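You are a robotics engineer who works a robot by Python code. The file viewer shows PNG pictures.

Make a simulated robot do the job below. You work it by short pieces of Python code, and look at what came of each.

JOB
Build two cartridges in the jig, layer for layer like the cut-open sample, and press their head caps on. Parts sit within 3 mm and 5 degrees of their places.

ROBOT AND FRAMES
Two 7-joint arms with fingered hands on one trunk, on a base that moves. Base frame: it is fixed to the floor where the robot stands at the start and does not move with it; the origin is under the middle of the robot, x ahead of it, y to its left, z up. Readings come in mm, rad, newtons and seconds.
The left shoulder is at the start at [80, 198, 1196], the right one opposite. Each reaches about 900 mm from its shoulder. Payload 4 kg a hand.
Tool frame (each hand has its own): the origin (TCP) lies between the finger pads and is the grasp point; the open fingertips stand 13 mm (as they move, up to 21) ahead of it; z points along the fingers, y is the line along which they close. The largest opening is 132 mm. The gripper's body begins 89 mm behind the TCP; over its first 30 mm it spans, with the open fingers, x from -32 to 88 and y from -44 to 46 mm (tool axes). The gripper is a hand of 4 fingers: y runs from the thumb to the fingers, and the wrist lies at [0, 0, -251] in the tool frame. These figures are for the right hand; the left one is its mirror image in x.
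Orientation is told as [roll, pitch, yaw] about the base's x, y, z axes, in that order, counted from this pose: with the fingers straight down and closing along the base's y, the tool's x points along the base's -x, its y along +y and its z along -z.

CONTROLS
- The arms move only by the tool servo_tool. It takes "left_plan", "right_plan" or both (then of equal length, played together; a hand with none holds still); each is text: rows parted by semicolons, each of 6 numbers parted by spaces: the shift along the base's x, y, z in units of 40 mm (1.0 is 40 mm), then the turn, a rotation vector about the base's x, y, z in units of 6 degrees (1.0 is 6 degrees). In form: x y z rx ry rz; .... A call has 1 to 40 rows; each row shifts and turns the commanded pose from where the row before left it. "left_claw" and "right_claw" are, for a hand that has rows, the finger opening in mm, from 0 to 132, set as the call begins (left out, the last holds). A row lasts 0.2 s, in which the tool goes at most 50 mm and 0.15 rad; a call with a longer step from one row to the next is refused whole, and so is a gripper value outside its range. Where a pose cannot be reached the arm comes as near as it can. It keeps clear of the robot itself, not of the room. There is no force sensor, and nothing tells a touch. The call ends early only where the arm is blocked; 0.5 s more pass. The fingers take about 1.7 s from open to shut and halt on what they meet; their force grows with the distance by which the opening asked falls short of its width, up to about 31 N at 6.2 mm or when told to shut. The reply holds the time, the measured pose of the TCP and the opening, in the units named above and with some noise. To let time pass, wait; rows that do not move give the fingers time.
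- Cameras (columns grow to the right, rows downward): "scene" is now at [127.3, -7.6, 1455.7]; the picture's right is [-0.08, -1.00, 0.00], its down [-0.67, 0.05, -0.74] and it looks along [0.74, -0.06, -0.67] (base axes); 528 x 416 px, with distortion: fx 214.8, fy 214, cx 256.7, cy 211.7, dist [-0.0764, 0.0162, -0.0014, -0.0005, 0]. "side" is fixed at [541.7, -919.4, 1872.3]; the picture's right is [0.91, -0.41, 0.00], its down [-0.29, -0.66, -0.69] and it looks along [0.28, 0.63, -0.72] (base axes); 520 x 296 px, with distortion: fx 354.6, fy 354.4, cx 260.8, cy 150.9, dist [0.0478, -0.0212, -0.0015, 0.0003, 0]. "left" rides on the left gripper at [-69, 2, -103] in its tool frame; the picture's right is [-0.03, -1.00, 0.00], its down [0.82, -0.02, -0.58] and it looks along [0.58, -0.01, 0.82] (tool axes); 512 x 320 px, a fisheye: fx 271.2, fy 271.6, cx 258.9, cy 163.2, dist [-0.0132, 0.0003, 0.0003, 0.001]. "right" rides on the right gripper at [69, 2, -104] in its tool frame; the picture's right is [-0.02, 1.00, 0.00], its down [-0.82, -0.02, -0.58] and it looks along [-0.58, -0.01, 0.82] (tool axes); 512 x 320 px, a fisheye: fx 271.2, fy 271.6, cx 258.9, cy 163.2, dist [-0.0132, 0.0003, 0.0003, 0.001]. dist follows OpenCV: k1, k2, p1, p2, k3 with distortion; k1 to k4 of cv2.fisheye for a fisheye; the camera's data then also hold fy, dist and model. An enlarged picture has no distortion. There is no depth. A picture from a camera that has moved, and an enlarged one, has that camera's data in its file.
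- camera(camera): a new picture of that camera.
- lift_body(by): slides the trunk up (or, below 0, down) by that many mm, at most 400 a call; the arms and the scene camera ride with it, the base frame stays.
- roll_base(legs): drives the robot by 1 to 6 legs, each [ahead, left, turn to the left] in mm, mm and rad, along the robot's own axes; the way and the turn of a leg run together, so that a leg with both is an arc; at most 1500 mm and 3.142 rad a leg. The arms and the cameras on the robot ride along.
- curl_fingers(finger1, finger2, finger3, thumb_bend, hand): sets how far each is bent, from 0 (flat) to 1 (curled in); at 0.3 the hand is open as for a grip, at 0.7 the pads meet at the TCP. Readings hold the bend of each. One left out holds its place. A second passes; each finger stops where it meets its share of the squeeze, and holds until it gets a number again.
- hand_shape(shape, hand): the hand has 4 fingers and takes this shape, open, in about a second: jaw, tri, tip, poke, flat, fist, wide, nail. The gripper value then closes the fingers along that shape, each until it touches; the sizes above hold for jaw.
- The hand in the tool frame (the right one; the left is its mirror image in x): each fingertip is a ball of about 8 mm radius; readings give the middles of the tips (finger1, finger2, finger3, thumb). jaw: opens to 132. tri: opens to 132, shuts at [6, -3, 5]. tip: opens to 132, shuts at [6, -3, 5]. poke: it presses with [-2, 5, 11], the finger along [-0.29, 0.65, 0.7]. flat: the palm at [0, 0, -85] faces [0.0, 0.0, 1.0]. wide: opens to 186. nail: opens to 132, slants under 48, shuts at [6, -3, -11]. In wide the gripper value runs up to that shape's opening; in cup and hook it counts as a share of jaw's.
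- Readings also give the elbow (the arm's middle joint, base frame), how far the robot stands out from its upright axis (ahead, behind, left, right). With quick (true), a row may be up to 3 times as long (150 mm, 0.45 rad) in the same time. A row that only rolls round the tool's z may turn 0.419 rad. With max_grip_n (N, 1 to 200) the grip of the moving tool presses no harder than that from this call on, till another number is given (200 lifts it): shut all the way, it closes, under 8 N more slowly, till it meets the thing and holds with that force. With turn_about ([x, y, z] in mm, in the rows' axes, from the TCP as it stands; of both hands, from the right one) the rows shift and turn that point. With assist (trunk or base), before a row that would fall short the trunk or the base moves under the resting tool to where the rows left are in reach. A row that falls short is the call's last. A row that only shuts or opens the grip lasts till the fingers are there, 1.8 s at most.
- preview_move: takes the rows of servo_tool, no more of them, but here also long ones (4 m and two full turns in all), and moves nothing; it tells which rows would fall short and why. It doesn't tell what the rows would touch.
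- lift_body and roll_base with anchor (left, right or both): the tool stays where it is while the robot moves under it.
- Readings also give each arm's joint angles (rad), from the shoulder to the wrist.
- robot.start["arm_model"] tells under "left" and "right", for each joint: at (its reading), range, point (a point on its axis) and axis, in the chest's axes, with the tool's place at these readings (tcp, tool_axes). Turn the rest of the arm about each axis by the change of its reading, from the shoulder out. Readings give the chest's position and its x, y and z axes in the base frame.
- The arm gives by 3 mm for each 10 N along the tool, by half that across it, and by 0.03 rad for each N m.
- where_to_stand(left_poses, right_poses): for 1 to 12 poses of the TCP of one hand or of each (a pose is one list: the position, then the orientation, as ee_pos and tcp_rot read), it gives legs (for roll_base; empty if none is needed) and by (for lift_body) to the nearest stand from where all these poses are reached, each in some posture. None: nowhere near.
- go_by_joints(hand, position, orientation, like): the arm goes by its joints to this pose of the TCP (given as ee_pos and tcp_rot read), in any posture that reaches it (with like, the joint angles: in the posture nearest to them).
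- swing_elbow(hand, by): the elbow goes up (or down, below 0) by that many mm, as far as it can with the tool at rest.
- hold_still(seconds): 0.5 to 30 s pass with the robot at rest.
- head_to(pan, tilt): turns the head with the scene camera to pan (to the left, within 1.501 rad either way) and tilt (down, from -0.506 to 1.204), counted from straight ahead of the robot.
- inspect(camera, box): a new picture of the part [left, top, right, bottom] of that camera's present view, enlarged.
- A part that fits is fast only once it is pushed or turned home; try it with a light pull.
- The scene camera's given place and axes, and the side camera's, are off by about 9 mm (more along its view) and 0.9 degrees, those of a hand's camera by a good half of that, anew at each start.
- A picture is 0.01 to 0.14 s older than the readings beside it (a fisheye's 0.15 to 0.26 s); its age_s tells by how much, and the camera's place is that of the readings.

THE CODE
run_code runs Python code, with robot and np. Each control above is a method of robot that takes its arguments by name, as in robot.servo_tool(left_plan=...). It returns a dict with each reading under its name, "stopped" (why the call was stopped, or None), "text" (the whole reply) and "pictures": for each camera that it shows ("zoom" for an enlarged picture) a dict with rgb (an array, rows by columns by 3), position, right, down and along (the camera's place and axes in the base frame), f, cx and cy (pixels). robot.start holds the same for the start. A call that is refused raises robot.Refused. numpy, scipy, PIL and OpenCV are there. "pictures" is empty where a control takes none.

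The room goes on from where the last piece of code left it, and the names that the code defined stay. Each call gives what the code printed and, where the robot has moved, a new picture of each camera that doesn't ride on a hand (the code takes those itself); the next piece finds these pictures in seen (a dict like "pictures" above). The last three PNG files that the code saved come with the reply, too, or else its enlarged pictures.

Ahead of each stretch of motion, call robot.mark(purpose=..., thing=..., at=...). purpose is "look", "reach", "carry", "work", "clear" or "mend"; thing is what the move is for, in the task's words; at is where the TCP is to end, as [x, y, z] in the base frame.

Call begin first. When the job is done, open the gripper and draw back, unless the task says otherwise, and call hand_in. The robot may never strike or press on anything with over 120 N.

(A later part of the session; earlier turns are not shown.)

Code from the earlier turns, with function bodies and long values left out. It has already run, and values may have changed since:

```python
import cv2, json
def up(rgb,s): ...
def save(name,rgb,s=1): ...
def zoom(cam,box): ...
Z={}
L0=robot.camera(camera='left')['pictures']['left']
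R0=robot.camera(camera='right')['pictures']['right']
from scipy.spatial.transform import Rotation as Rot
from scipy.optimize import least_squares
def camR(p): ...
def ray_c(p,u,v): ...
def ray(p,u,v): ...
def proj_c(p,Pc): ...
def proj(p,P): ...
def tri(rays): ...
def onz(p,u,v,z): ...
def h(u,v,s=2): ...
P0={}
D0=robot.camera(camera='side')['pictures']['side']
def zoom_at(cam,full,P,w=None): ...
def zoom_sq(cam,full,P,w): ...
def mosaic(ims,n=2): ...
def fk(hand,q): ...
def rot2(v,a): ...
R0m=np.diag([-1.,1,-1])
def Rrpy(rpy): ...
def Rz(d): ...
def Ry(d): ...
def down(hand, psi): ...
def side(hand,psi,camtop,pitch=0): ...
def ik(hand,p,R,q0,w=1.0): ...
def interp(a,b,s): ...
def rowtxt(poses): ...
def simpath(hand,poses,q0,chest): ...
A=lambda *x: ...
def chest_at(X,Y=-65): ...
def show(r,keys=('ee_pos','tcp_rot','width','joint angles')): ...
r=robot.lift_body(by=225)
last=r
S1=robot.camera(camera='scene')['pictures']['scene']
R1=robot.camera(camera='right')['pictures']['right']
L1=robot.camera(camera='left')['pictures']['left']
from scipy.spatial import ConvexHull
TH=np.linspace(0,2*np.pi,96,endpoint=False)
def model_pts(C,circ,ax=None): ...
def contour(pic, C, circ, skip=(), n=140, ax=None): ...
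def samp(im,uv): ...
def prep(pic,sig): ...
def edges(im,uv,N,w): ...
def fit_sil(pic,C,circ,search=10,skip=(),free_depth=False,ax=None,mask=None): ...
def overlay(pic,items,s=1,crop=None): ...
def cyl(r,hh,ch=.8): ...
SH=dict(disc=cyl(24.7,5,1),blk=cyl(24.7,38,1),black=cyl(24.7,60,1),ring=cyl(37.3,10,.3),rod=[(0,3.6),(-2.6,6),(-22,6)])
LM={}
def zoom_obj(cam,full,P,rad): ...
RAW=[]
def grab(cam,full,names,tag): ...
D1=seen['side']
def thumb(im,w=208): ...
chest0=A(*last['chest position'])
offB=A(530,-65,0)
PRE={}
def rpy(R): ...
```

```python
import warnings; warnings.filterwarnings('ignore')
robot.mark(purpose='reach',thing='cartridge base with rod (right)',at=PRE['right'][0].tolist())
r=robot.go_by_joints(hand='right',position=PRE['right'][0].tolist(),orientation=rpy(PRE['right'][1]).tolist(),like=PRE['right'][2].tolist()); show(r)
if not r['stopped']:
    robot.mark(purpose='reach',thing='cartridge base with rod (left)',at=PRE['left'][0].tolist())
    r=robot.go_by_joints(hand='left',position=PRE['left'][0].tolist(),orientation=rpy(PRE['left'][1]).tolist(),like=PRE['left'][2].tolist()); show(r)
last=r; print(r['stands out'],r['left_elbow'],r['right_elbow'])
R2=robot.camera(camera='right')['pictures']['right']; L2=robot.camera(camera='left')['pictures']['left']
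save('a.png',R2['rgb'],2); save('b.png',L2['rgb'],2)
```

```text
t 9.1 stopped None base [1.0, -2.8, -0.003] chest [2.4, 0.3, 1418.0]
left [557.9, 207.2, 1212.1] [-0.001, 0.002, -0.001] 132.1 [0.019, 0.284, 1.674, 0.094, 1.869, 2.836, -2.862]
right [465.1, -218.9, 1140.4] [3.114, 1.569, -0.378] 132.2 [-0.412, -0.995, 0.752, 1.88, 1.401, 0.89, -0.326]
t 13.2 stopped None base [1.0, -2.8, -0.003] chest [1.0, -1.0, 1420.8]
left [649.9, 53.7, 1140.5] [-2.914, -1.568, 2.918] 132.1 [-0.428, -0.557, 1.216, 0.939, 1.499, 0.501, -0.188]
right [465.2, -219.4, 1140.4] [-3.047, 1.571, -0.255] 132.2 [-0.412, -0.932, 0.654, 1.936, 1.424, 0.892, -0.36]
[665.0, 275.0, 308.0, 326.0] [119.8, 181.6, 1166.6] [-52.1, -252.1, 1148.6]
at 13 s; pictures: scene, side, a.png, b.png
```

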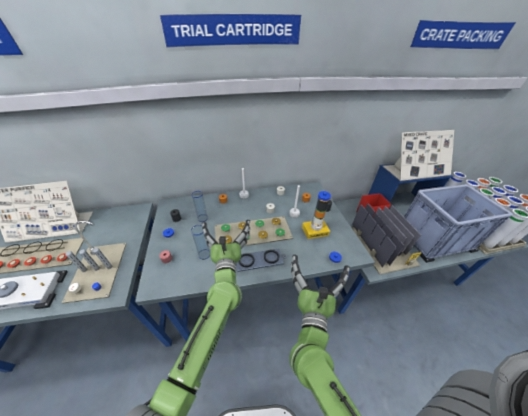

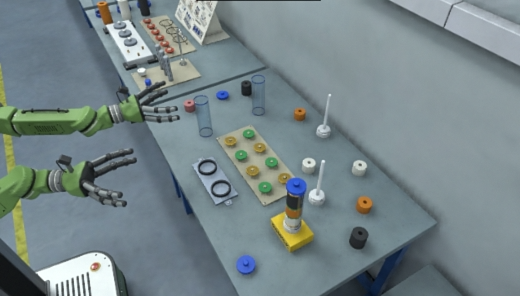

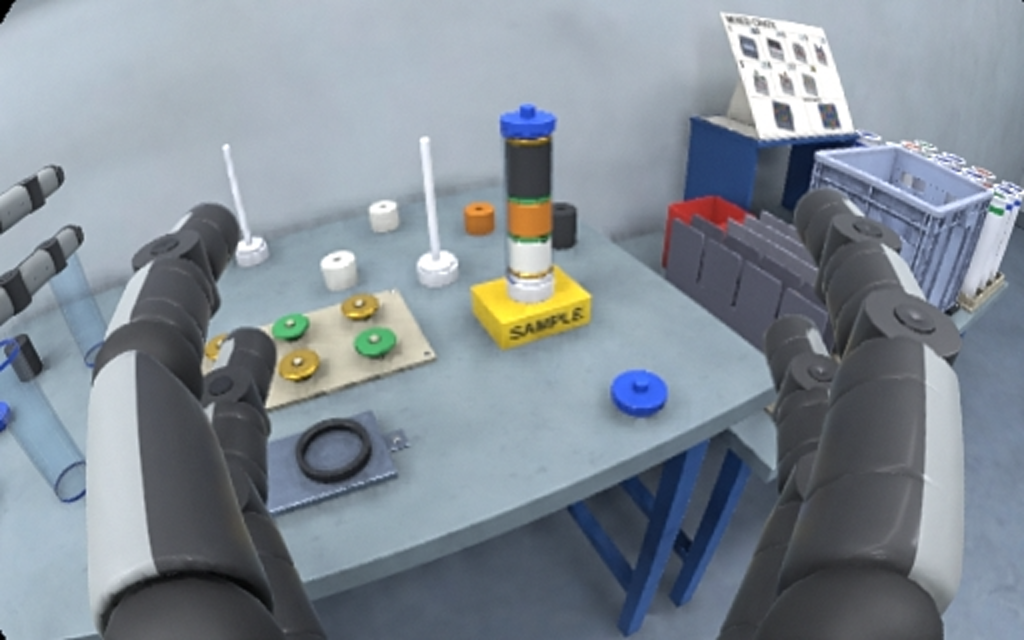

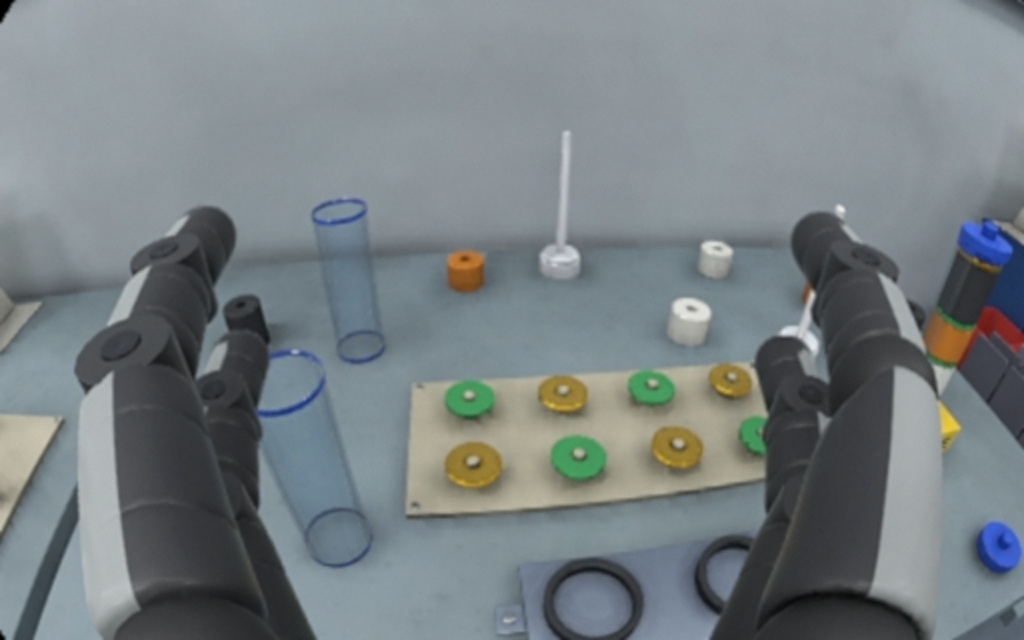

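```python
S2=seen['scene']
def fit_tag(tag,search=14,fn=None):
    ims=[]
    for o in RAW:
        if o['tag']!=tag: continue
        C,kind=LM[o['name']]; sk=(2,) if kind=='rod' else ()
        if o['cam'] in CAL: C=to_nominal(o['cam'],o['pic'],C)
        o['C'],o['q'],o['dr']=fit_sil(o['pic'],C,SH[kind],search,sk); print(tag,o['name'],o['C']-C,round(o['q'],2),round(o['dr'],2))
        if fn: ims.append(thumb(overlay(o['pic'],[(o['C'],SH[kind],sk)]),300))
    if fn: save(fn,mosaic(ims,4))
CAL={}
grab('right',R2,['ringR','n4','g4','g3','n3','w1','w2','o1','rodA','rodB'],'r2')
grab('left',L2,['g1','g2','g3','g4','n1','n2','n3','w1','w2','o2','rodB','ringL'],'l2')
grab('scene',S2,['kL','kR','pink','o1','o2','w2','rodA','rodB','g4','n4','ringR'],'s2')
for t in ('d','s1','r1'): 
    import io,contextlib
    with contextlib.redirect_stdout(io.StringIO()): fit_tag(t)
fit_tag('r2',16); fit_tag('l2',16,'a.png'); fit_tag('s2')
Z['r_sample']=zoom('right',[225,48,305,155]); Z['r_sample_top']=zoom('right',[240,48,290,84]); Z['r_sample_bot']=zoom('right',[240,118,290,154])
save('b.png',Z['r_sample']['rgb'],2); save('c.png',mosaic([Z['r_sample_top']['rgb'],Z['r_sample_bot']['rgb']]))
```

```text
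r2 ringR [ 1.57 -1.22  1.37] 0.8 0.42
r2 n4 [ 1.39 -1.07  1.99] 1.0 0.22
r2 g4 [ 1.35 -0.43  2.24] 0.98 0.23
r2 g3 [ 1.52 -0.57  1.99] 0.97 0.21
r2 n3 [1.29 0.37 2.21] 1.0 0.24
r2 w1 [0.74 0.39 1.49] 0.99 0.02
r2 w2 [1.01 0.31 2.41] 1.0 0.04
r2 o1 [ 0.85 -0.25  2.01] 1.0 -0.01
r2 rodA [ 0.74 -0.46  3.05] 1.0 0.04
r2 rodB [0.56 1.09 3.79] 1.0 -0.03
l2 g1 [-0.43 -4.7  -0.82] 0.97 0.1
l2 g2 [-0.3  -4.71  0.31] 0.96 0.19
l2 g3 [-0.02 -6.08  2.49] 0.96 0.19
l2 g4 [ 0.22 -5.5   3.79] 0.95 0.22
l2 n1 [-0.25 -5.03 -0.88] 1.0 0.19
l2 n2 [ 0.54 -6.57  1.5 ] 0.79 -0.46
l2 n3 [-0.12 -5.66  2.06] 0.99 0.26
l2 w1 [-0.07 -4.19  2.38] 0.97 0.04
l2 w2 [ 0.3  -4.29  4.16] 0.99 0.05
l2 o2 [-0.64 -2.6  -1.61] 1.0 0.05
l2 rodB [ 0.48 -1.01  2.21] 1.0 0.0
l2 ringL [-0.5  -6.46  0.78] 0.96 0.11
s2 kL [-1.25 -0.8  -1.79] 1.0 -0.19
s2 kR [ 0.02 -1.07  0.67] 0.54 -0.35
s2 pink [-0.75 -1.83 -1.43] 0.94 -0.03
s2 o1 [-1.31 -2.02 -0.69] 1.0 -0.11
s2 o2 [-0.95 -0.57 -1.31] 1.0 -0.16
s2 w2 [-0.91 -1.86 -0.68] 0.99 -0.02
s2 rodA [ 0.27 -1.23  0.93] 1.0 -0.04
s2 rodB [ 0.49 -0.42  0.85] 1.0 -0.29
s2 g4 [ 0.08 -1.74  0.45] 0.94 -0.03
s2 n4 [ 0.29 -1.45  0.58] 0.96 -0.08
s2 ringR [ 0.5  -1.85  0.62] 0.98 0.06
at 13 s; pictures: a.png, b.png, c.png
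```

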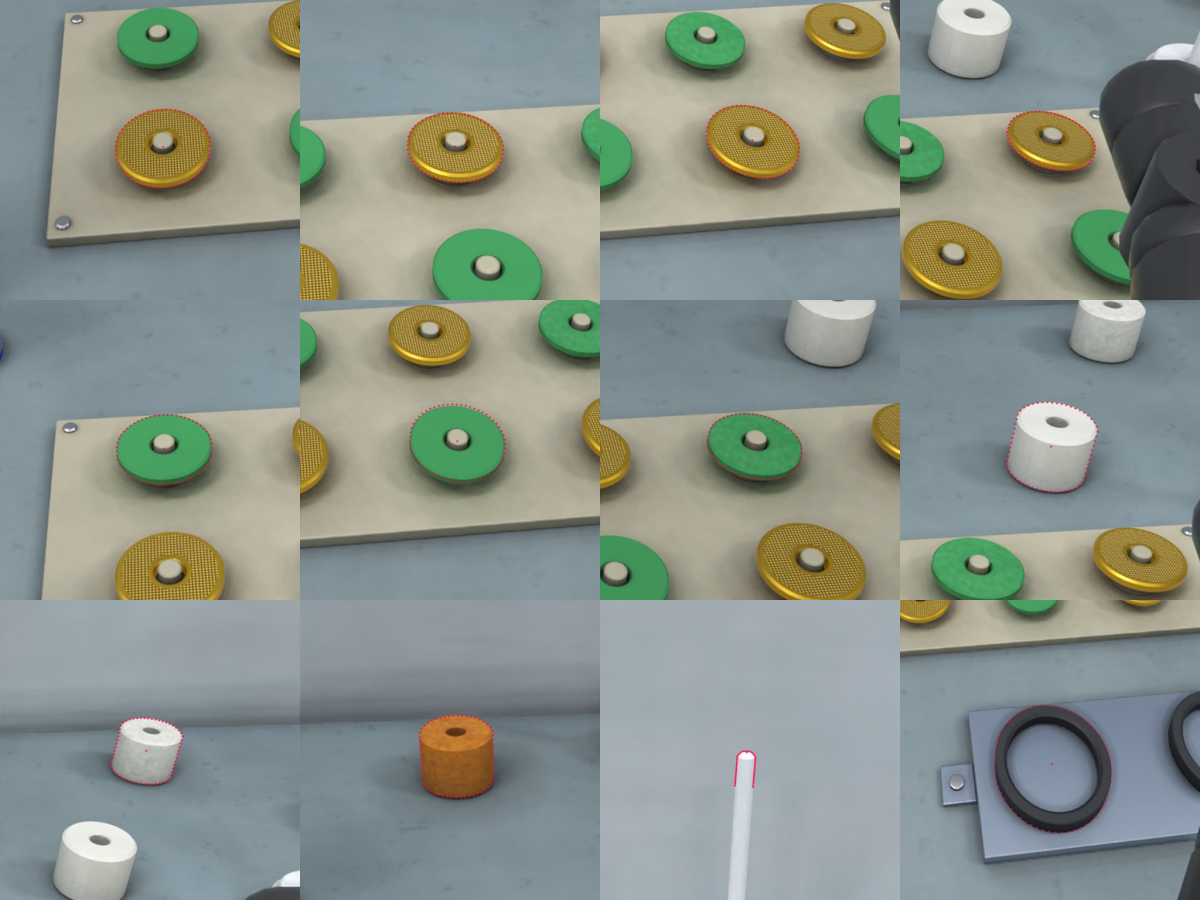

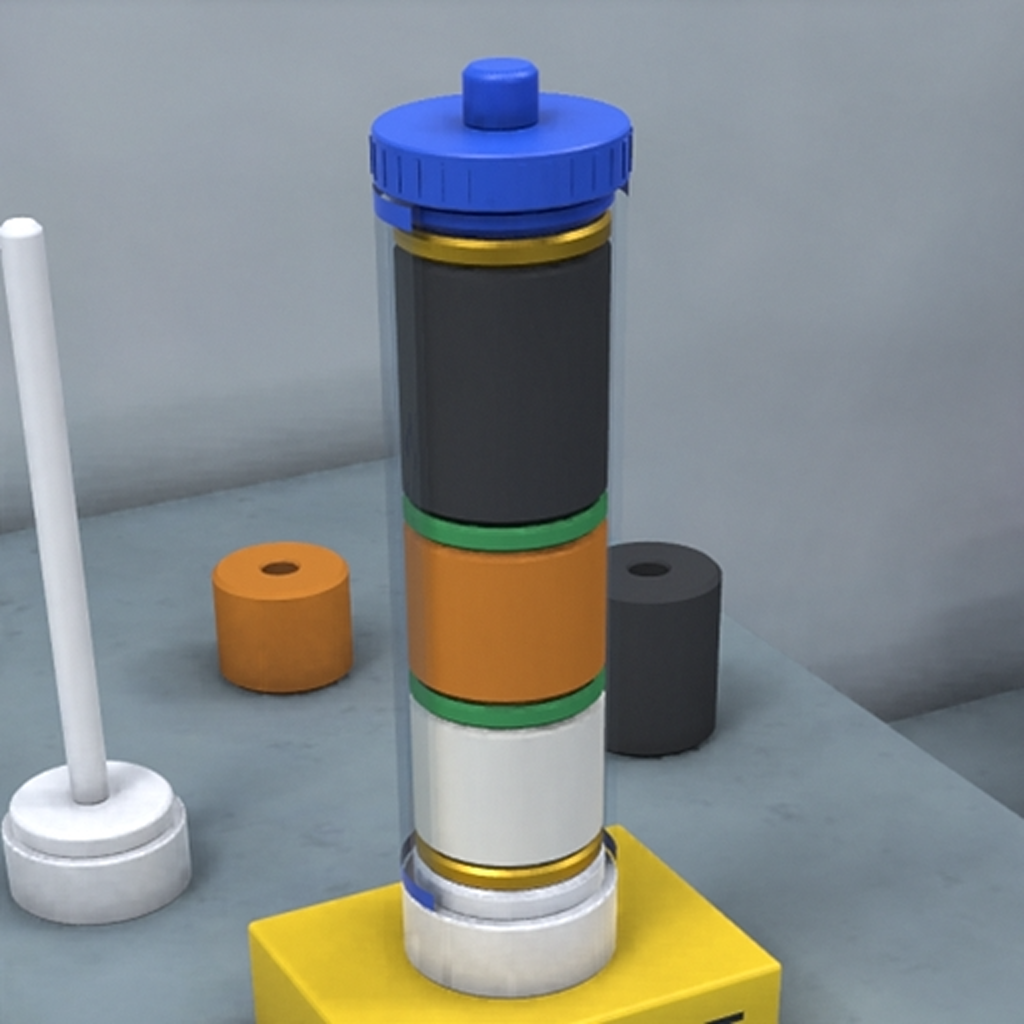

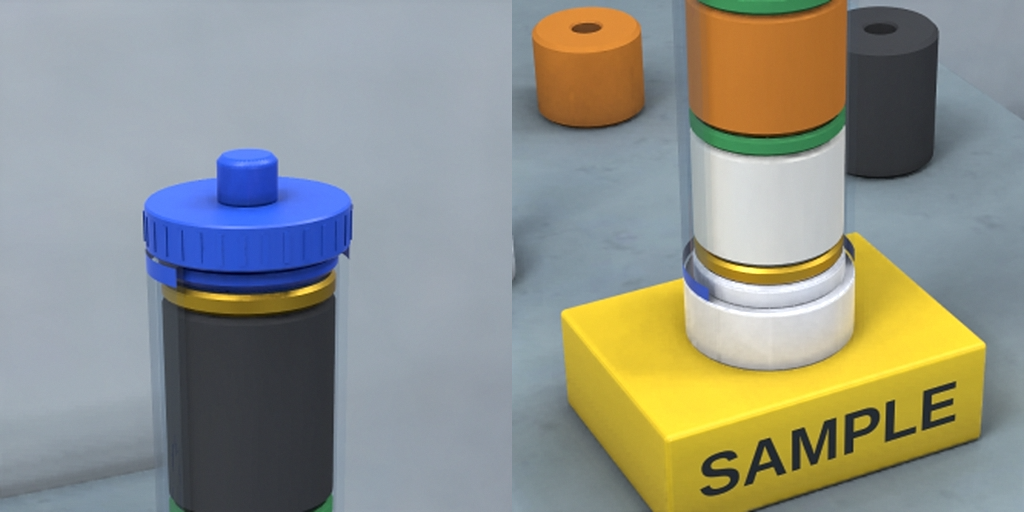

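```python
CAMS=['scene','side','left','right']
def corr(cam,pic):
    # picture with the calibrated place and axes
    p=dict(pic)
    if cam in CAL:
        R=camR(pic); x=CAL[cam]; R2_=R@Rot.from_rotvec(x[:3]).as_matrix()
        p['position']=np.array(pic['position'])+R@x[3:]; p['right'],p['down'],p['along']=R2_.T
    return p
def to_nominal(cam,pic,P):
    c=corr(cam,pic); return np.array(pic['position'])+camR(pic)@((P-c['position'])@camR(c))
ZOFF=dict(disc=None,blk=19,black=29.5,ring=None,rod=None)
EXTRA=[]  # functions of (cal, landmarks) -> residuals
def bundle(verbose=True,qmin=.75):
    ob=[o for o in RAW if o.get('q',0)>=qmin and abs(o['dr'])<.45 and not o.get('bad')]
    names=sorted({o['name'] for o in ob}); tags=sorted({o['tag'] for o in ob}); kinds=sorted({LM[n][1] for n in names})
    Rn=np.array([camR(o['pic']) for o in ob]); On=np.array([o['pic']['position'] for o in ob])
    dc=np.einsum('nji,nj->ni',Rn,np.array([o['C'] for o in ob])-On); dc/=np.linalg.norm(dc,axis=1)[:,None]
    ci=np.array([CAMS.index(o['cam']) for o in ob]); li=np.array([names.index(o['name']) for o in ob]); ti=np.array([tags.index(o['tag']) for o in ob])
    nl,nt=len(names),len(tags); X0=np.array([LM[n][0] for n in names])
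    pri=np.array([[.01]*3+[6,6,9]]*2+[[.006]*3+[3,3,5]]*2)
    tsig=np.array([[1e-6]*3+[.01]*3 if t[0]=='d' else [VS[0]]*3+[VS[1]]*3 for t in tags])
    def un(x): return x[:24].reshape(4,6)*pri,X0+x[24:24+3*nl].reshape(-1,3),x[24+3*nl:].reshape(nt,6)*tsig
    grp=[[i for i,n in enumerate(names) if LM[n][1]==k and n[-1]!='j'] for k in kinds]
    def geo(x):
        c,X,t=un(x); e=c[ci]+t[ti]
        Pc=np.einsum('nji,nj->ni',Rn,X[li]-On)-e[:,3:]; Pc=Rot.from_rotvec(-e[:,:3]).apply(Pc)
        return np.cross(Pc,dc),np.linalg.norm(Pc,axis=1)
    def f(x):
        c,X,t=un(x); g,D=geo(x); r=[(g/(0.12+D[:,None]*1e-4)).ravel(),x[:24],x[24+3*nl:],x[24:24+3*nl]/30]
        for gi in grp:
            if gi: r.append((X[gi,2]-X[gi,2].mean())/.15)
        for fn in EXTRA: r.append(fn(dict(zip(CAMS,c)),dict(zip(names,X))))
        return np.concatenate(r)
    x0=np.zeros(24+3*nl+6*nt)
    for i,cn in enumerate(CAMS):
        if cn in CAL: x0[6*i:6*i+6]=CAL[cn]/pri[i]
    s=least_squares(f,x0,loss='soft_l1',f_scale=2.,max_nfev=40); c,X,t=un(s.x)
    sd=np.sqrt(np.diag(np.linalg.inv(s.jac.T@s.jac)))
    for i,cn in enumerate(CAMS):
        CAL[cn]=c[i]
        if verbose: print(cn,'rot deg',np.degrees(c[i,:3]),'mm',c[i,3:],'sd',(sd[6*i:6*i+6]*pri[i])[3:])
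    for i,n in enumerate(names):
        LM[n]=(X[i],LM[n][1])
        if verbose==2 or verbose is True: print(n,X[i],sd[24+3*i:27+3*i])
    g,D=geo(s.x); gn=np.linalg.norm(g,axis=1)
    TAGC.update({tg:t[i] for i,tg in enumerate(tags)})
    if verbose:
        print('rms',np.sqrt((gn**2).mean()).round(3),'worst',[(ob[k]['tag'],ob[k]['name'],gn[k].round(2)) for k in np.argsort(-gn)[:4]])
        print({tg:(np.round(t[i,:3]*1e3,1).tolist(),np.round(t[i,3:],2).tolist()) for i,tg in enumerate(tags) if tg[0]!='d'})
VS=[.0007,.3]; TAGC={}
bundle()
```

```text
scene rot deg [-0.01  0.01  0.1 ] mm [ 1.34  1.74 -0.33] sd [1.44 1.17 3.95]
side rot deg [-0.03 -0.13  0.19] mm [0.95 2.66 2.08] sd [2.98 1.66 4.76]
left rot deg [-0.21 -0.07  0.78] mm [-0.92 -0.5   0.29] sd [1.62 0.95 2.68]
right rot deg [-0.22  0.34  0.03] mm [-0.88  0.77 -1.24] sd [0.49 0.71 2.69]
g1 [852.96  86.34 846.68] [2.75 1.75 2.62]
g2 [946.93   2.37 846.7 ] [3.07 1.37 2.62]
g3 [871.91 -99.8  846.7 ] [2.77 0.91 2.62]
g4 [ 965.97 -183.83  846.72] [3.12 0.66 2.62]
kL [1047.58  382.85  853.59] [3.65 3.23 2.63]
kR [1065.71 -507.21  853.53] [3.54 1.42 2.63]
n1 [937.62  95.04 846.71] [3.06 1.8  2.62]
n2 [862.58  -6.24 846.76] [2.77 1.33 2.62]
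n3 [955.37 -90.64 846.76] [3.09 0.97 2.62]
n4 [ 881.36 -192.24  846.7 ] [2.79 0.6  2.62]
o1 [1162.66 -404.72  844.16] [3.97 1.02 2.66]
o2 [1193.91  118.24  844.16] [4.18 1.98 2.66]
pink [765.34 377.52 844.13] [2.59 3.17 2.66]
ringL [721.84  -7.46 839.95] [2.31 1.29 2.64]
ringR [ 734.03 -126.89  839.96] [2.32 0.78 2.64]
rodA [1035.49 -302.96 1029.95] [3.38 0.68 2.11]
rodB [1238.16  -14.41 1029.93] [4.32 1.41 2.12]
w1 [1079.41 -165.43  844.18] [3.61 0.77 2.65]
w2 [1248.38 -255.45  844.26] [4.37 0.75 2.66]
rms 0.141 worst [('s1', 'n2', np.float64(0.47)), ('d', 'n2', np.float64(0.42)), ('s1', 'g1', np.float64(0.29)), ('s1', 'n1', np.float64(0.25))]
{'l2': ([-0.0, -0.0, 0.1], [-0.01, -0.0, 0.0]), 'r1': ([0.2, 0.1, -0.1], [-0.0, 0.01, -0.01]), 'r2': ([-0.3, -0.0, 0.1], [-0.01, 0.0, 0.0]), 's1': ([-0.0, 0.0, 0.1], [-0.03, -0.02, 0.02]), 's2': ([0.0, -0.0, -0.1], [0.03, 0.02, -0.02])}
at 13 s; pictures: none, as the robot has not moved
```

```python
robot.mark(purpose='reach',thing='cartridge bases with rods',at=[995,-284,1140])
r=robot.head_to(pan=0.0,tilt=1.1)
r=robot.roll_base(legs=[[530,-62,0]]); show(r); last=r; print(r['stands out'])
def cams(which=('scene','left','right')):
    return [robot.camera(camera=c)['pictures'][c] for c in which]
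S3,L3,R3=cams()
save('a.png',R3['rgb'],2); save('b.png',L3['rgb'],2)
```

```text
t 18.1 stopped None base [537.2, -65.6, -0.01] chest [534.4, -65.0, 1419.7]
left [1182.4, -19.6, 1142.1] [-2.955, -1.565, 2.947] 132.1 [-0.429, -0.555, 1.215, 0.941, 1.496, 0.503, -0.185]
right [995.1, -288.9, 1141.2] [-2.984, 1.568, -0.203] 132.2 [-0.414, -0.932, 0.654, 1.936, 1.422, 0.892, -0.358]
[662.0, 275.0, 309.0, 326.0]
at 18 s; pictures: scene, side, a.png, b.png
```

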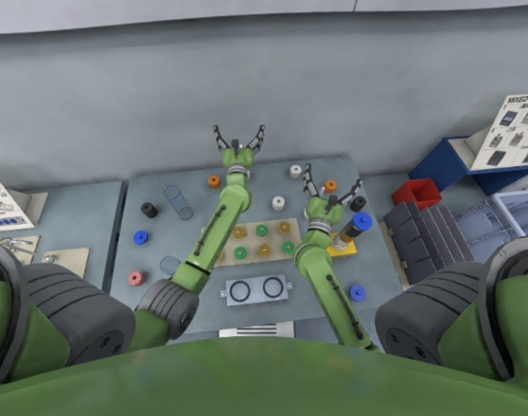

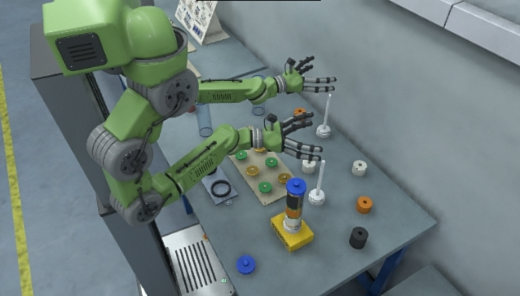

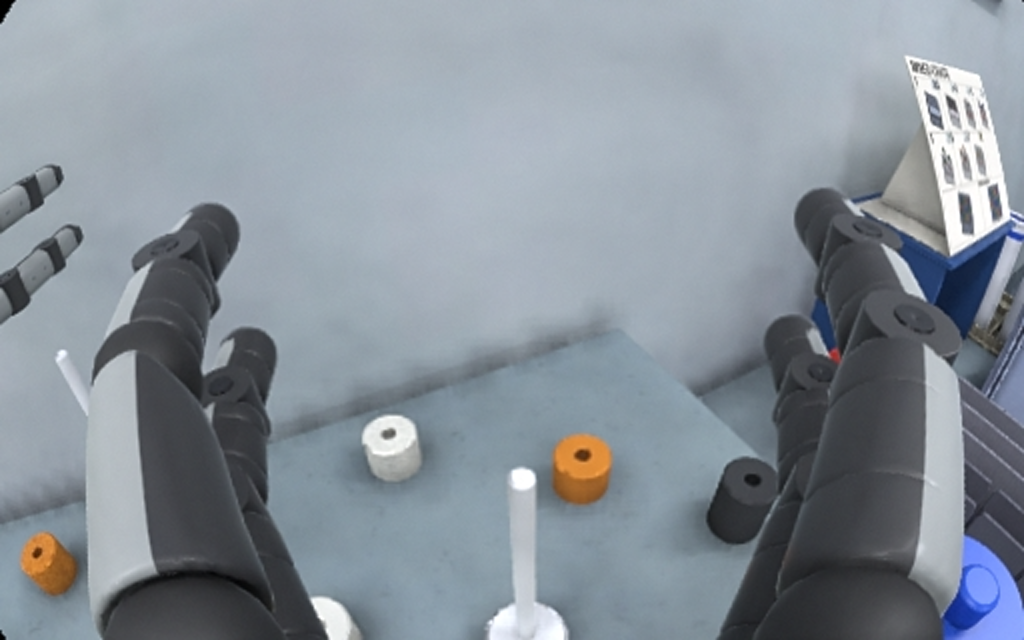

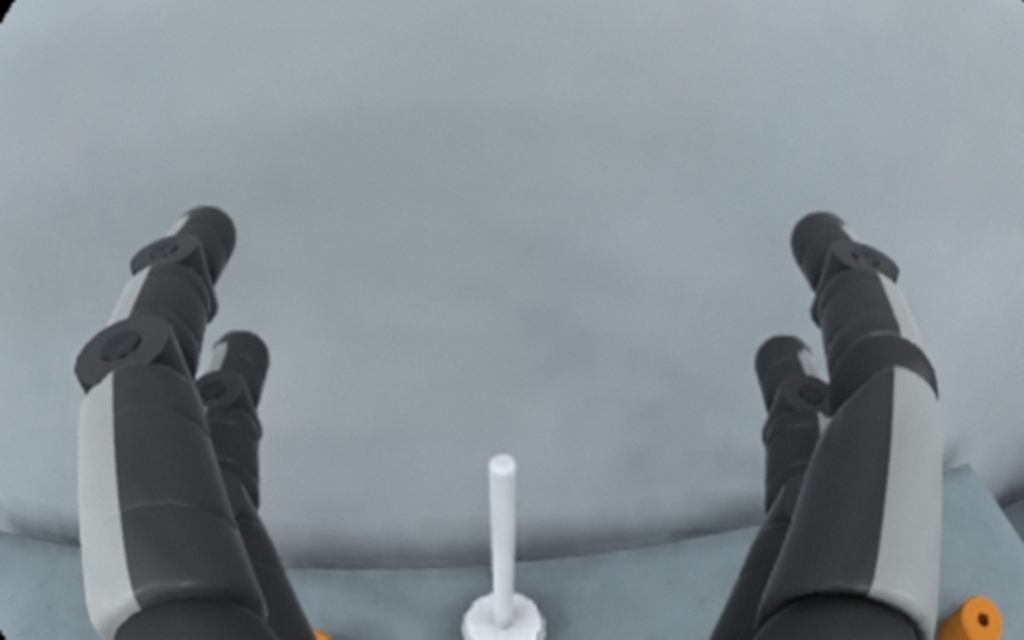

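```python
grab('scene',S3,['kL','kR','pink','o1','o2','w1','w2','g4','n4','g3','n3','n2','ringR','ringL'],'s3')
grab('right',R3,['w2','o1','rodA','rodB','o2'],'r3'); grab('left',L3,['rodB','o1'],'l3')
fit_tag('s3'); fit_tag('r3',10,'a.png'); fit_tag('l3',10,'b.png')
bundle()
```

```text
s3 kL [ 1.15 -0.29  0.44] 1.0 -0.13
s3 kR [ 0.65 -0.44  0.6 ] 0.96 -0.17
s3 pink [ 1.39 -0.1   0.17] 1.0 -0.07
s3 o1 [ 0.71 -0.17  0.54] 0.92 -0.14
s3 o2 [ 1.08 -0.42  0.66] 1.0 -0.16
s3 w1 [ 0.78 -0.45  0.49] 1.0 -0.13
s3 w2 [ 0.73 -0.44  0.66] 1.0 -0.11
s3 g4 [ 0.76 -0.25  0.35] 1.0 -0.19
s3 n4 [ 0.74 -0.61  0.33] 1.0 -0.1
s3 g3 [ 0.95 -0.37  0.3 ] 1.0 -0.22
s3 n3 [ 0.96 -0.39  0.4 ] 0.99 -0.11
s3 n2 [ 0.86 -0.23  0.23] 1.0 -0.13
s3 ringR [ 0.82 -0.52  0.14] 1.0 -0.37
s3 ringL [ 0.84 -0.36  0.07] 1.0 -0.39
r3 w2 [-1.7   0.64 -1.65] 1.0 0.06
r3 o1 [-1.79  0.02 -1.33] 1.0 0.02
r3 rodA [-1.51 -0.21 -1.12] 1.0 0.08
r3 rodB [-1.62  1.65 -0.87] 1.0 0.06
r3 o2 [-2.61  1.41 -0.69] 1.0 -0.0
l3 rodB [-1.38 -0.25 -1.21] 1.0 0.05
scene rot deg [-0.08  0.    0.12] mm [2.26 1.38 4.12] sd [0.74 0.83 1.8 ]
side rot deg [-0.01 -0.13  0.22] mm [1.93 4.55 7.47] sd [1.69 1.21 1.49]
left rot deg [-0.25 -0.06  0.81] mm [ 0.23 -0.21  2.93] sd [0.56 0.69 1.75]
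right rot deg [-0.2   0.37  0.07] mm [-1.34  1.14  2.36] sd [0.34 0.42 1.75]
g1 [853.85  84.92 845.66] [1.29 0.48 1.26]
g2 [947.43   1.12 845.68] [1.28 0.43 1.27]
g3 [ 872.63 -100.71  845.68] [1.25 0.38 1.26]
g4 [ 966.22 -184.46  845.7 ] [1.26 0.37 1.26]
kL [1048.05  380.49  852.44] [1.42 0.73 1.33]
kR [1065.44 -506.69  852.38] [1.31 0.47 1.32]
n1 [938.22  93.54 845.69] [1.3  0.49 1.27]
n2 [863.33  -7.36 845.74] [1.26 0.43 1.26]
n3 [955.79 -91.61 845.73] [1.26 0.39 1.26]
n4 [ 881.91 -192.88  845.71] [1.24 0.36 1.26]
o1 [1162.04 -404.59  843.06] [1.33 0.44 1.31]
o2 [1193.6   116.55  843.08] [1.38 0.52 1.31]
pink [766.83 375.47 843.03] [1.34 0.69 1.3 ]
ringL [723.05  -8.59 839.03] [1.25 0.43 1.25]
ringR [ 735.16 -127.7   839.05] [1.24 0.37 1.25]
rodA [1035.57 -303.33 1028.23] [1.29 0.38 1.27]
rodB [1237.47  -15.8  1028.25] [1.36 0.48 1.28]
w1 [1079.27 -166.18  843.12] [1.3 0.4 1.3]
w2 [1247.42 -255.92  843.17] [1.36 0.43 1.31]
rms 0.143 worst [('s1', 'n2', np.float64(0.49)), ('d', 'n2', np.float64(0.38)), ('s2', 'rodB', np.float64(0.31)), ('s3', 'o1', np.float64(0.3))]
{'l2': ([-0.1, 0.1, 0.1], [0.06, 0.01, 0.01]), 'l3': ([0.0, -0.1, 0.0], [-0.06, -0.01, 0.0]), 'r1': ([0.2, -0.1, -0.2], [0.02, -0.07, -0.15]), 'r2': ([-0.8, -0.4, -0.2], [0.03, 0.08, -0.09]), 'r3': ([0.5, 0.6, 0.4], [-0.07, -0.0, 0.26]), 's1': ([0.3, 0.1, 0.2], [0.01, -0.09, 0.14]), 's2': ([0.3, 0.1, 0.0], [0.06, -0.05, 0.11]), 's3': ([-0.6, -0.2, -0.2], [-0.07, 0.15, -0.27])}
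at 18 s; pictures: a.png, b.png
```

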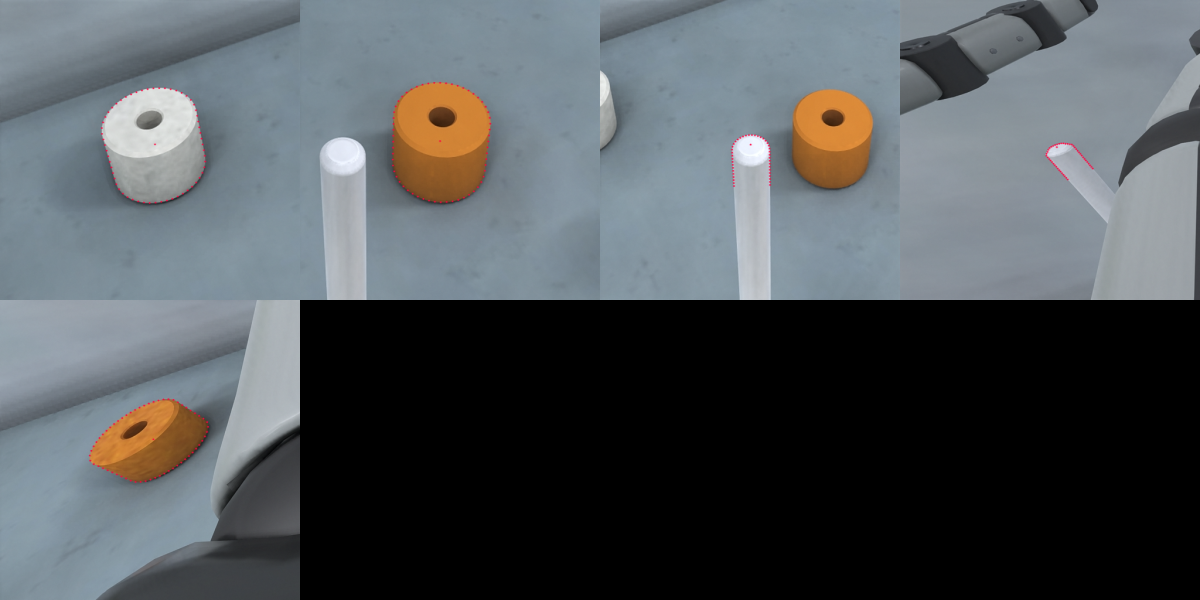

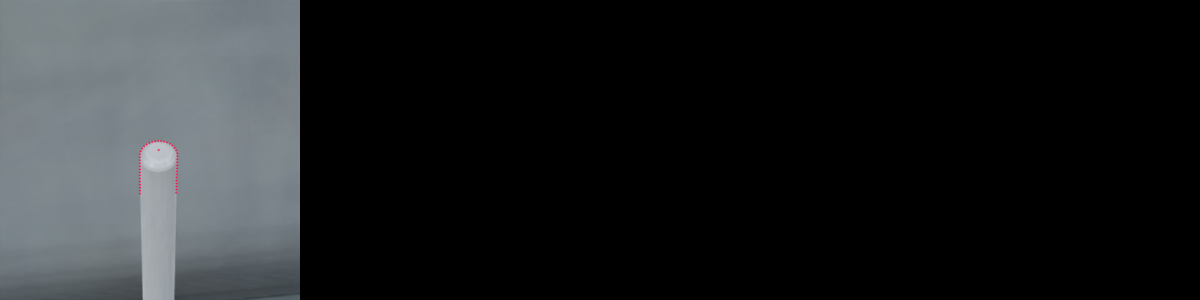

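```python
def tool_read(r,hd): return A(*r[hd+'_ee_pos']),Rrpy(r[hd+'_tcp_rot'])
for hd,pairs in (('right',[(robot.start,R0),(last,R3)]),('left',[(robot.start,L0),(last,L3)])):
    for r_,p in pairs:
        t,R=tool_read(r_,hd); print(hd,R.T@(p['position']-t),np.round((R.T@camR(p)).T,4).tolist())
ims=[]
for hd,full in (('right',R3),('left',L3)):
    t,R=tool_read(last,hd)
    for tip in last[hd+'_fingertips']:
        P=t+R@A(*tip); z=zoom_obj(hd,full,P,16); c=corr(hd,z)
        ball=[(8*np.sin(a),8*np.cos(a)) for a in np.linspace(-1.5,1.5,15)]
        ims.append(thumb(overlay(c,[(P,ball)]),300))
save('a.png',mosaic(ims,4))
```

```text
right [  69.5     2.37 -102.03] [[-0.0271, 0.9996, 0.0001], [-0.815, -0.0221, -0.579], [-0.5788, -0.0158, 0.8153]]
right [  68.99    2.38 -103.42] [[-0.0254, 0.9997, 0.0008], [-0.816, -0.0202, -0.5776], [-0.5774, -0.0153, 0.8163]]
left [ -68.29    0.56 -103.74] [[-0.0264, -0.9996, 0.0022], [0.8176, -0.0229, -0.5754], [0.5752, -0.0134, 0.8179]]
left [ -69.49    1.3  -102.32] [[-0.0241, -0.9997, 0.0001], [0.8156, -0.0197, -0.5782], [0.5781, -0.0139, 0.8159]]
at 18 s; pictures: a.png
```

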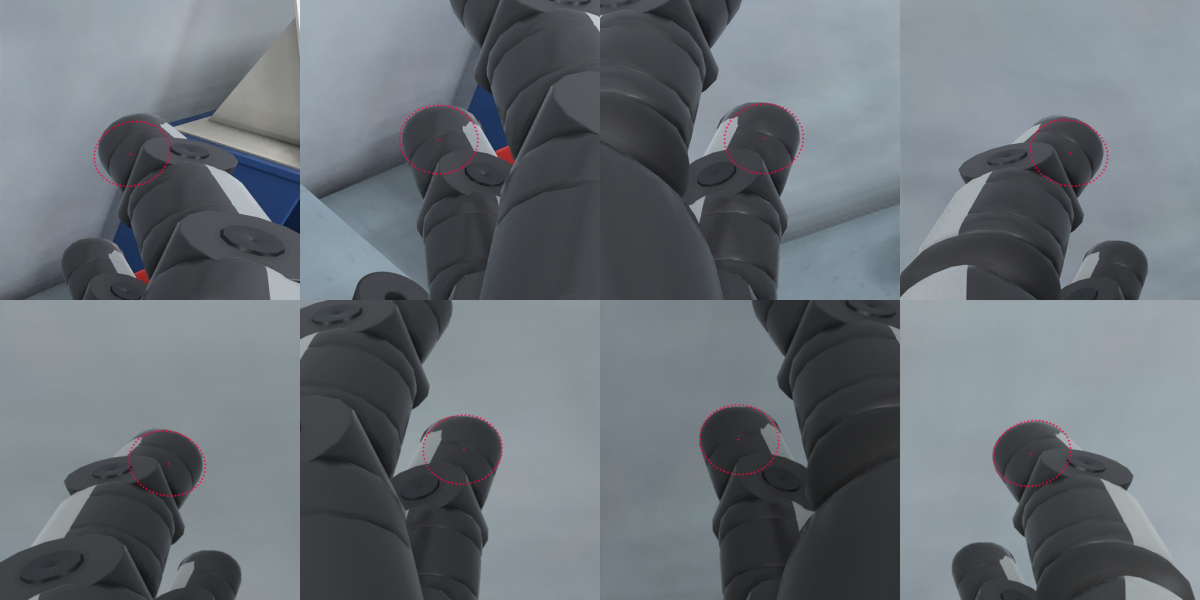

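```python
def orth(M): U,S_,Vt=np.linalg.svd(np.array(M,float)); return U@Vt
MNT={'right':(A(69.1,2.3,-103.6),orth(np.array([[-0.0249,0.9997,0.0004],[-0.816,-0.0202,-0.5777],[-0.5775,-0.0148,0.8162]]).T)),
     'left':(A(-69.1,1.6,-103.0),orth(np.array([[-0.0251,-0.9997,0.0008],[0.8163,-0.0209,-0.5772],[0.5771,-0.0138,0.8166]]).T))}
def tool_of(hd,pic):
    R=camR(pic)@MNT[hd][1].T; return np.array(pic['position'])-R@MNT[hd][0],R
PIC={}
def now(hd):
    PIC[hd]=robot.camera(camera=hd)['pictures'][hd]; return tool_of(hd,PIC[hd])
def dense(wps,blend):
    # wps: (p,R[,speed on the way there]); rounded corners
    def ln(a,b): return max(np.linalg.norm(np.array(b[0])-a[0]),300*np.linalg.norm(Rot.from_matrix(b[1]@a[1].T).as_rotvec()),1e-6)
    out=[];vs=[]; cur=wps[0]
    for k in range(1,len(wps)):
        a,b=wps[k-1],wps[k]; v=b[2] if len(b)>2 else 42
        if k<len(wps)-1:
            c=wps[k+1]; bl=b[3] if len(b)>3 else blend; r1=min(bl,ln(a,b)*.5); r2=min(bl,ln(b,c)*.5); v2=c[2] if len(c)>2 else 42
            e=interp(b,a,r1/ln(a,b)); g=interp(b,c,r2/ln(b,c))
        else: e=b
        for s in np.linspace(0,1,max(2,int(ln(cur,e)/1.5)),endpoint=False): out.append(interp(cur,e,s)); vs.append(v)
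        if k<len(wps)-1:
            for s in np.linspace(0,1,max(2,int((r1+r2)/1.5)),endpoint=False): out.append(interp(interp(e,b,s),interp(b,g,s),s)); vs.append(v+(v2-v)*s)
            cur=g
    out.append(wps[-1][:2]); vs.append(vs[-1])
    ds=np.array([ln(a,b) for a,b in zip(out[:-1],out[1:])])
    return out,np.array(vs,float),ds
def path(wps,blend=45,n=None,acc=13):
    out,v,ds=dense(wps,blend); v[0]=min(v[0],6); v[-1]=min(v[-1],4)
    for i in range(1,len(v)): v[i]=min(v[i],np.sqrt(v[i-1]**2+2*acc*ds[i-1]))
    for i in range(len(v)-2,-1,-1): v[i]=min(v[i],np.sqrt(v[i+1]**2+2*acc*.8*ds[i]))
    T=np.r_[0,np.cumsum(ds/((v[1:]+v[:-1])/2))]; n=max(n or 1,int(np.ceil(T[-1]))); res=[]
    for t in np.linspace(0,T[-1],n+1):
        k=min(np.searchsorted(T,t,side='right')-1,len(ds)-1); res.append(interp(out[k],out[k+1],(t-T[k])/(T[k+1]-T[k])))
    return res
ZT=824.
OBS={'sample':(889,-386,33,1088),'sblock':(889,-386,62,866),'t1':(783,196,30,1000),'t2':(1046,233,30,1000),'capR':(706,-441,32,858),'capL':(931,396,32,858),
     'rodA':(1035.6,-303.3,6,1029),'rodB':(1237.5,-15.8,6,1029),'pink':(767,375,25,863)}
for k in ['w1','w2','o1','o2']: OBS[k]=(*LM[k][0][:2],25,863)
for k in ['kL','kR']: OBS[k]=(*LM[k][0][:2],25,884)
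def hand_spheres(hd,width):
    yt=width/2+8; S=[]
    for x in (-18,18):
        for sg in (-1,1):
            pts=np.array([[x,sg*yt,5],[x,sg*max(yt,.72*yt+20),-18],[x,sg*(.42*yt+34),-48],[x,sg*34,-90]])
            for a,b in zip(pts[:-1],pts[1:]): S+=[(*a,10),(*(a+b)/2,11)]
    m=1 if hd=='right' else -1
    S+=[(0,14,-120,35),(0,-14,-120,35),(70*m,0,-104,22),(0,0,-165,42),(0,0,-205,45),(0,0,-251,58)]
    return np.array(S,float)
def chest_pose(r): return A(*r['chest position']),np.array(r['chest axes']).T
def body(hd,pose,width,q,cp):
    S=hand_spheres(hd,width); P=pose[0]+S[:,:3]@pose[1].T; rad=S[:,3]
    pts=fk(hd,q)[2]@cp[1].T+cp[0]
    fa=np.array([pts[4]+(pts[5]-pts[4])*s for s in (0,.25,.5,.75)]+[(pts[3]+pts[4])/2,pts[3],pts[2]])
    return np.vstack([P,fa]),np.r_[rad,[48]*5,66,66]
def clear(P,rad,skip=()):
    best=(1e9,None)
    for k,(x,y,r_,zt_) in OBS.items():
        if k in skip: continue
        dh=np.maximum(np.hypot(P[:,0]-x,P[:,1]-y)-r_,0); d=np.hypot(dh,np.maximum(P[:,2]-zt_,0))-rad; i=np.argmin(d)
        if d[i]<best[0]: best=(round(float(d[i])),k,int(i))
    dw=(1303-0.0925*P[:,1]-P[:,0]-rad).min()
    if dw<best[0]: best=(round(float(dw)),'wall')
    return best
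def check(plans,widths,skip=(),cp=None,q0=None):
    cp=cp or chest_pose(last); B={}; qs={}
    for hd in ('left','right'):
        q=np.array(q0[hd] if q0 else last[hd+'_joint angles']); poses=plans.get(hd) or [tool_read(last,hd)]; B[hd]=[]; worst=0; best=(1e9,)
        for i,p in enumerate(poses):
            q,e=ik(hd,cp[1].T@(p[0]-cp[0]),cp[1].T@p[1],q); worst=max(worst,e)
            P,rad=body(hd,p,widths.get(hd,last[hd+'_width']),q,cp); B[hd].append((P,rad)); c=clear(P,rad,skip)
            if c[0]<best[0]: best=c+('row',i)
        qs[hd]=q
        if hd in plans: print(hd,len(poses)-1,'rows; ik err %.1f'%worst,'clear',best,'q',q)
    n=max(len(B['left']),len(B['right'])); dm=[]
    for i in range(n):
        (P,r1),(Q,r2)=B['left'][min(i,len(B['left'])-1)],B['right'][min(i,len(B['right'])-1)]
        dm.append((np.linalg.norm(P[:,None]-Q[None],axis=2)-r1[:,None]-r2[None]).min())
    print('arm to arm',round(min(dm)),'row',int(np.argmin(dm)))
    return qs
def pad(plans):
    n=max(len(p) for p in plans.values())
    return {hd:p+[p[-1]]*(n-len(p)) for hd,p in plans.items()}
def preview(plans):
    t=robot.preview_move(**{hd+'_plan':rowtxt(p) for hd,p in pad(plans).items()})['text']
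    print(' | '.join(l for l in t.split('\n') if 'fingertips' not in l)); return 'short' not in t
def go(plans,claws={},**kw):
    global last
    a={hd+'_plan':rowtxt(p) for hd,p in pad(plans).items()}; a.update({hd+'_claw':w for hd,w in claws.items()})
    last=robot.servo_tool(**a,**kw)
    print('t',last['t'],'stopped',last['stopped'],'chest z',last['chest position'][2])
    for hd in plans:
        p,R=now(hd); print(' ',hd,p,'err',p-plans[hd][-1][0],'rot err mrad',1e3*Rot.from_matrix(R@plans[hd][-1][1].T).as_rotvec(),'w',last[hd+'_width'],'q',last[hd+'_joint angles'])
    return last
RR=side('right',-20,True); RL=side('left',0,True)
gR=A(*LM['rodA'][0][:2],955)-4*RR[:,2]; gL=A(*LM['rodB'][0][:2],955)-4*RL[:,2]
pl={'right':path([now('right'),(gR-25*RR[:,2]+[0,0,40],RR),(gR,RR,15)]),'left':path([now('left'),(gL-25*RL[:,2]+[0,0,40],RL),(gL,RL,15)])}
check(pl,dict(left=44,right=44)); preview(pl)
```

```text
left 9 rows; ik err 0.0 clear (14, 'rodB', 0, 'row', 8) q [-0.37  0.19  0.25  0.68  0.58  0.67  0.74]
right 9 rows; ik err 0.0 clear (14, 'rodA', 0, 'row', 8) q [-0.26 -0.48  0.26  1.42  0.87  0.8   0.4 ]
arm to arm 127 row 0
every row is in reach
at 18 s; pictures: scene, side
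```

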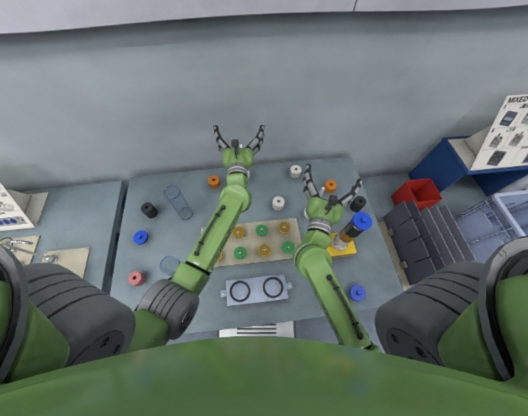

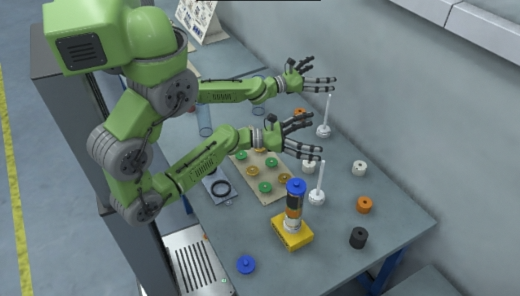

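```python
check(pl,dict(left=132,right=132),skip=('rodA','rodB'))
robot.mark(purpose='reach',thing='cartridge bases with rods',at=gR.tolist())
go(pl,dict(left=44,right=44))
print(last['right_fingertips'],last['left_fingertips'],last['left_elbow'],last['right_elbow'])
save('a.png',mosaic([PIC['left']['rgb'],PIC['right']['rgb']]))
S4=robot.camera(camera='scene')['pictures']['scene']
zz=[zoom_sq('side',D0,gL,30),zoom_sq('side',D0,gR,30),zoom_sq('scene',S4,gL,25),zoom_sq('scene',S4,gR,25)]
save('b.png',mosaic([z['rgb'] for z in zz]))
```

```text
left 9 rows; ik err 0.0 clear (49, 'wall', 'row', 9) q [-0.37  0.19  0.25  0.68  0.58  0.67  0.74]
right 9 rows; ik err 0.0 clear (24, 'sample', 10, 'row', 2) q [-0.26 -0.48  0.26  1.42  0.87  0.8   0.4 ]
arm to arm 127 row 0
t 20.4 stopped None chest z 1420.1
  right [1035.31 -301.51  954.77] err [ 3.5   0.45 -0.23] rot err mrad [ 0.44 -2.93 -3.78] w 43.9 q [-0.271, -0.483, 0.258, 1.421, 0.867, 0.824, 0.391]
  left [1235.1   -14.91  953.5 ] err [ 1.63  0.89 -1.5 ] rot err mrad [-0.07  2.94 -0.05] w 43.2 q [-0.374, 0.192, 0.225, 0.714, 0.593, 0.668, 0.723]
[[17.7, 27.6, 5.4], [-18.4, 29.6, 5.1], [-17.7, -28.6, 5.1], [18.1, -30.5, 4.3]] [[-18.1, 30.1, 4.9], [18.4, 30.6, 5.7], [17.5, -30.7, 5.4], [-18.1, -29.8, 5.9]] [739.8, 82.1, 1117.3] [534.0, -282.0, 1099.2]
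at 20 s; pictures: scene, side, a.png, b.png
```

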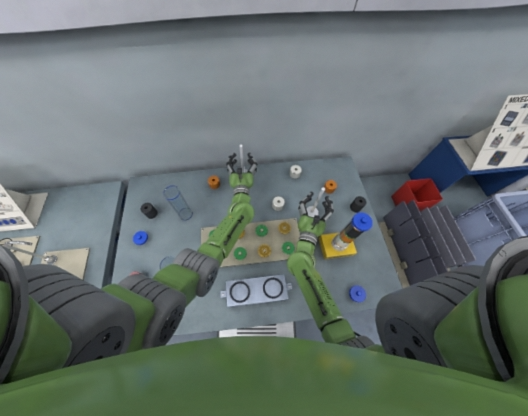

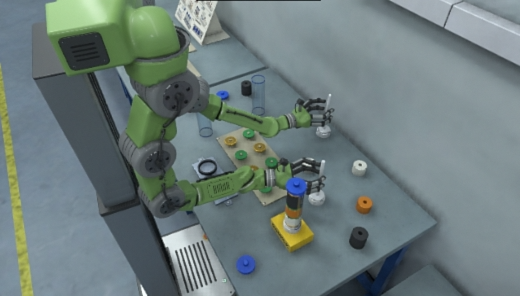

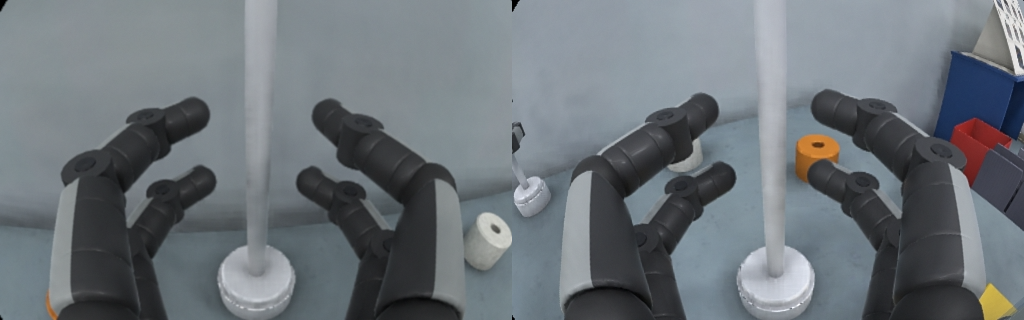

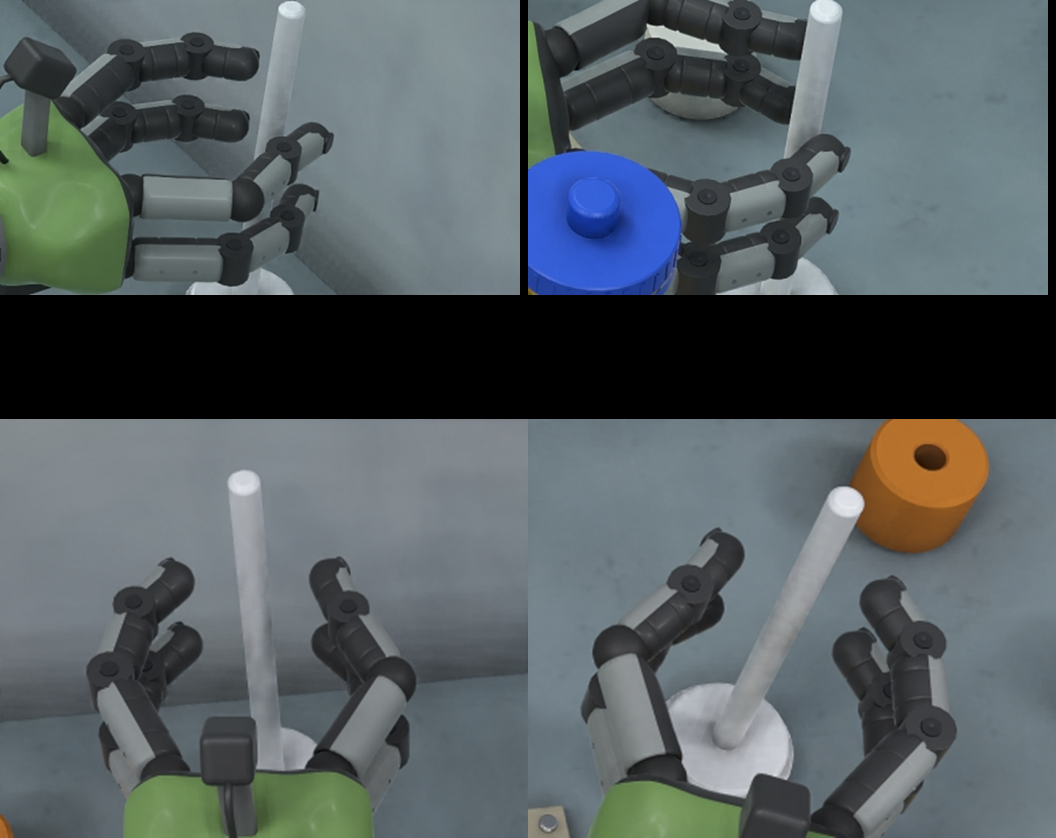

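```python
SH['base']=[(0,28.4),(.6,29),(23.4,29),(24,28.4),(30.8,25.7),(32,24.5)]
ims=[]
for hd,rod in (('left','rodB'),('right','rodA')):
    t,R=now(hd); C0=A(*LM[rod][0][:2],ZT); z=zoom_obj(hd,PIC[hd],C0+[0,0,16],40); c=corr(hd,z)
    C,q,dr=fit_sil(c,C0,SH['base'],5); Cz=c['position']+(C-c['position'])*(ZT-c['position'][2])/(C[2]-c['position'][2])
    print(hd,C-C0,q,dr,'on table',Cz-C0,'rod in tool',R.T@(A(*C0[:2],t[2])-t),R.T@(A(*Cz[:2],t[2])-t)); ims.append(overlay(c,[(C,SH['base'])]))
z=Z['s_baseA']; c=corr('scene',z); C0=A(*LM['rodA'][0][:2],ZT); C,q,dr=fit_sil(c,C0,SH['base'],5); print(C-C0,q,dr); ims.append(overlay(c,[(C,SH['base'])]))
save('a.png',mosaic(ims,3))
```

```text
left [-0.76  0.96 -0.41] 0.34285714285714286 -0.42939804287228645 on table [-0.97  0.96  0.  ] rod in tool [-0.01 -0.89  2.37] [-0.    0.08  1.4 ]
right [-0.56  1.04 -0.47] 0.4785714285714286 -0.399147763048026 on table [-0.79  1.12  0.  ] rod in tool [0.   1.62 0.87] [ 0.    0.84 -0.26]
[-2.04  0.66 -3.26] 0.7785714285714286 -0.3539448815947895
at 20 s; pictures: a.png
```

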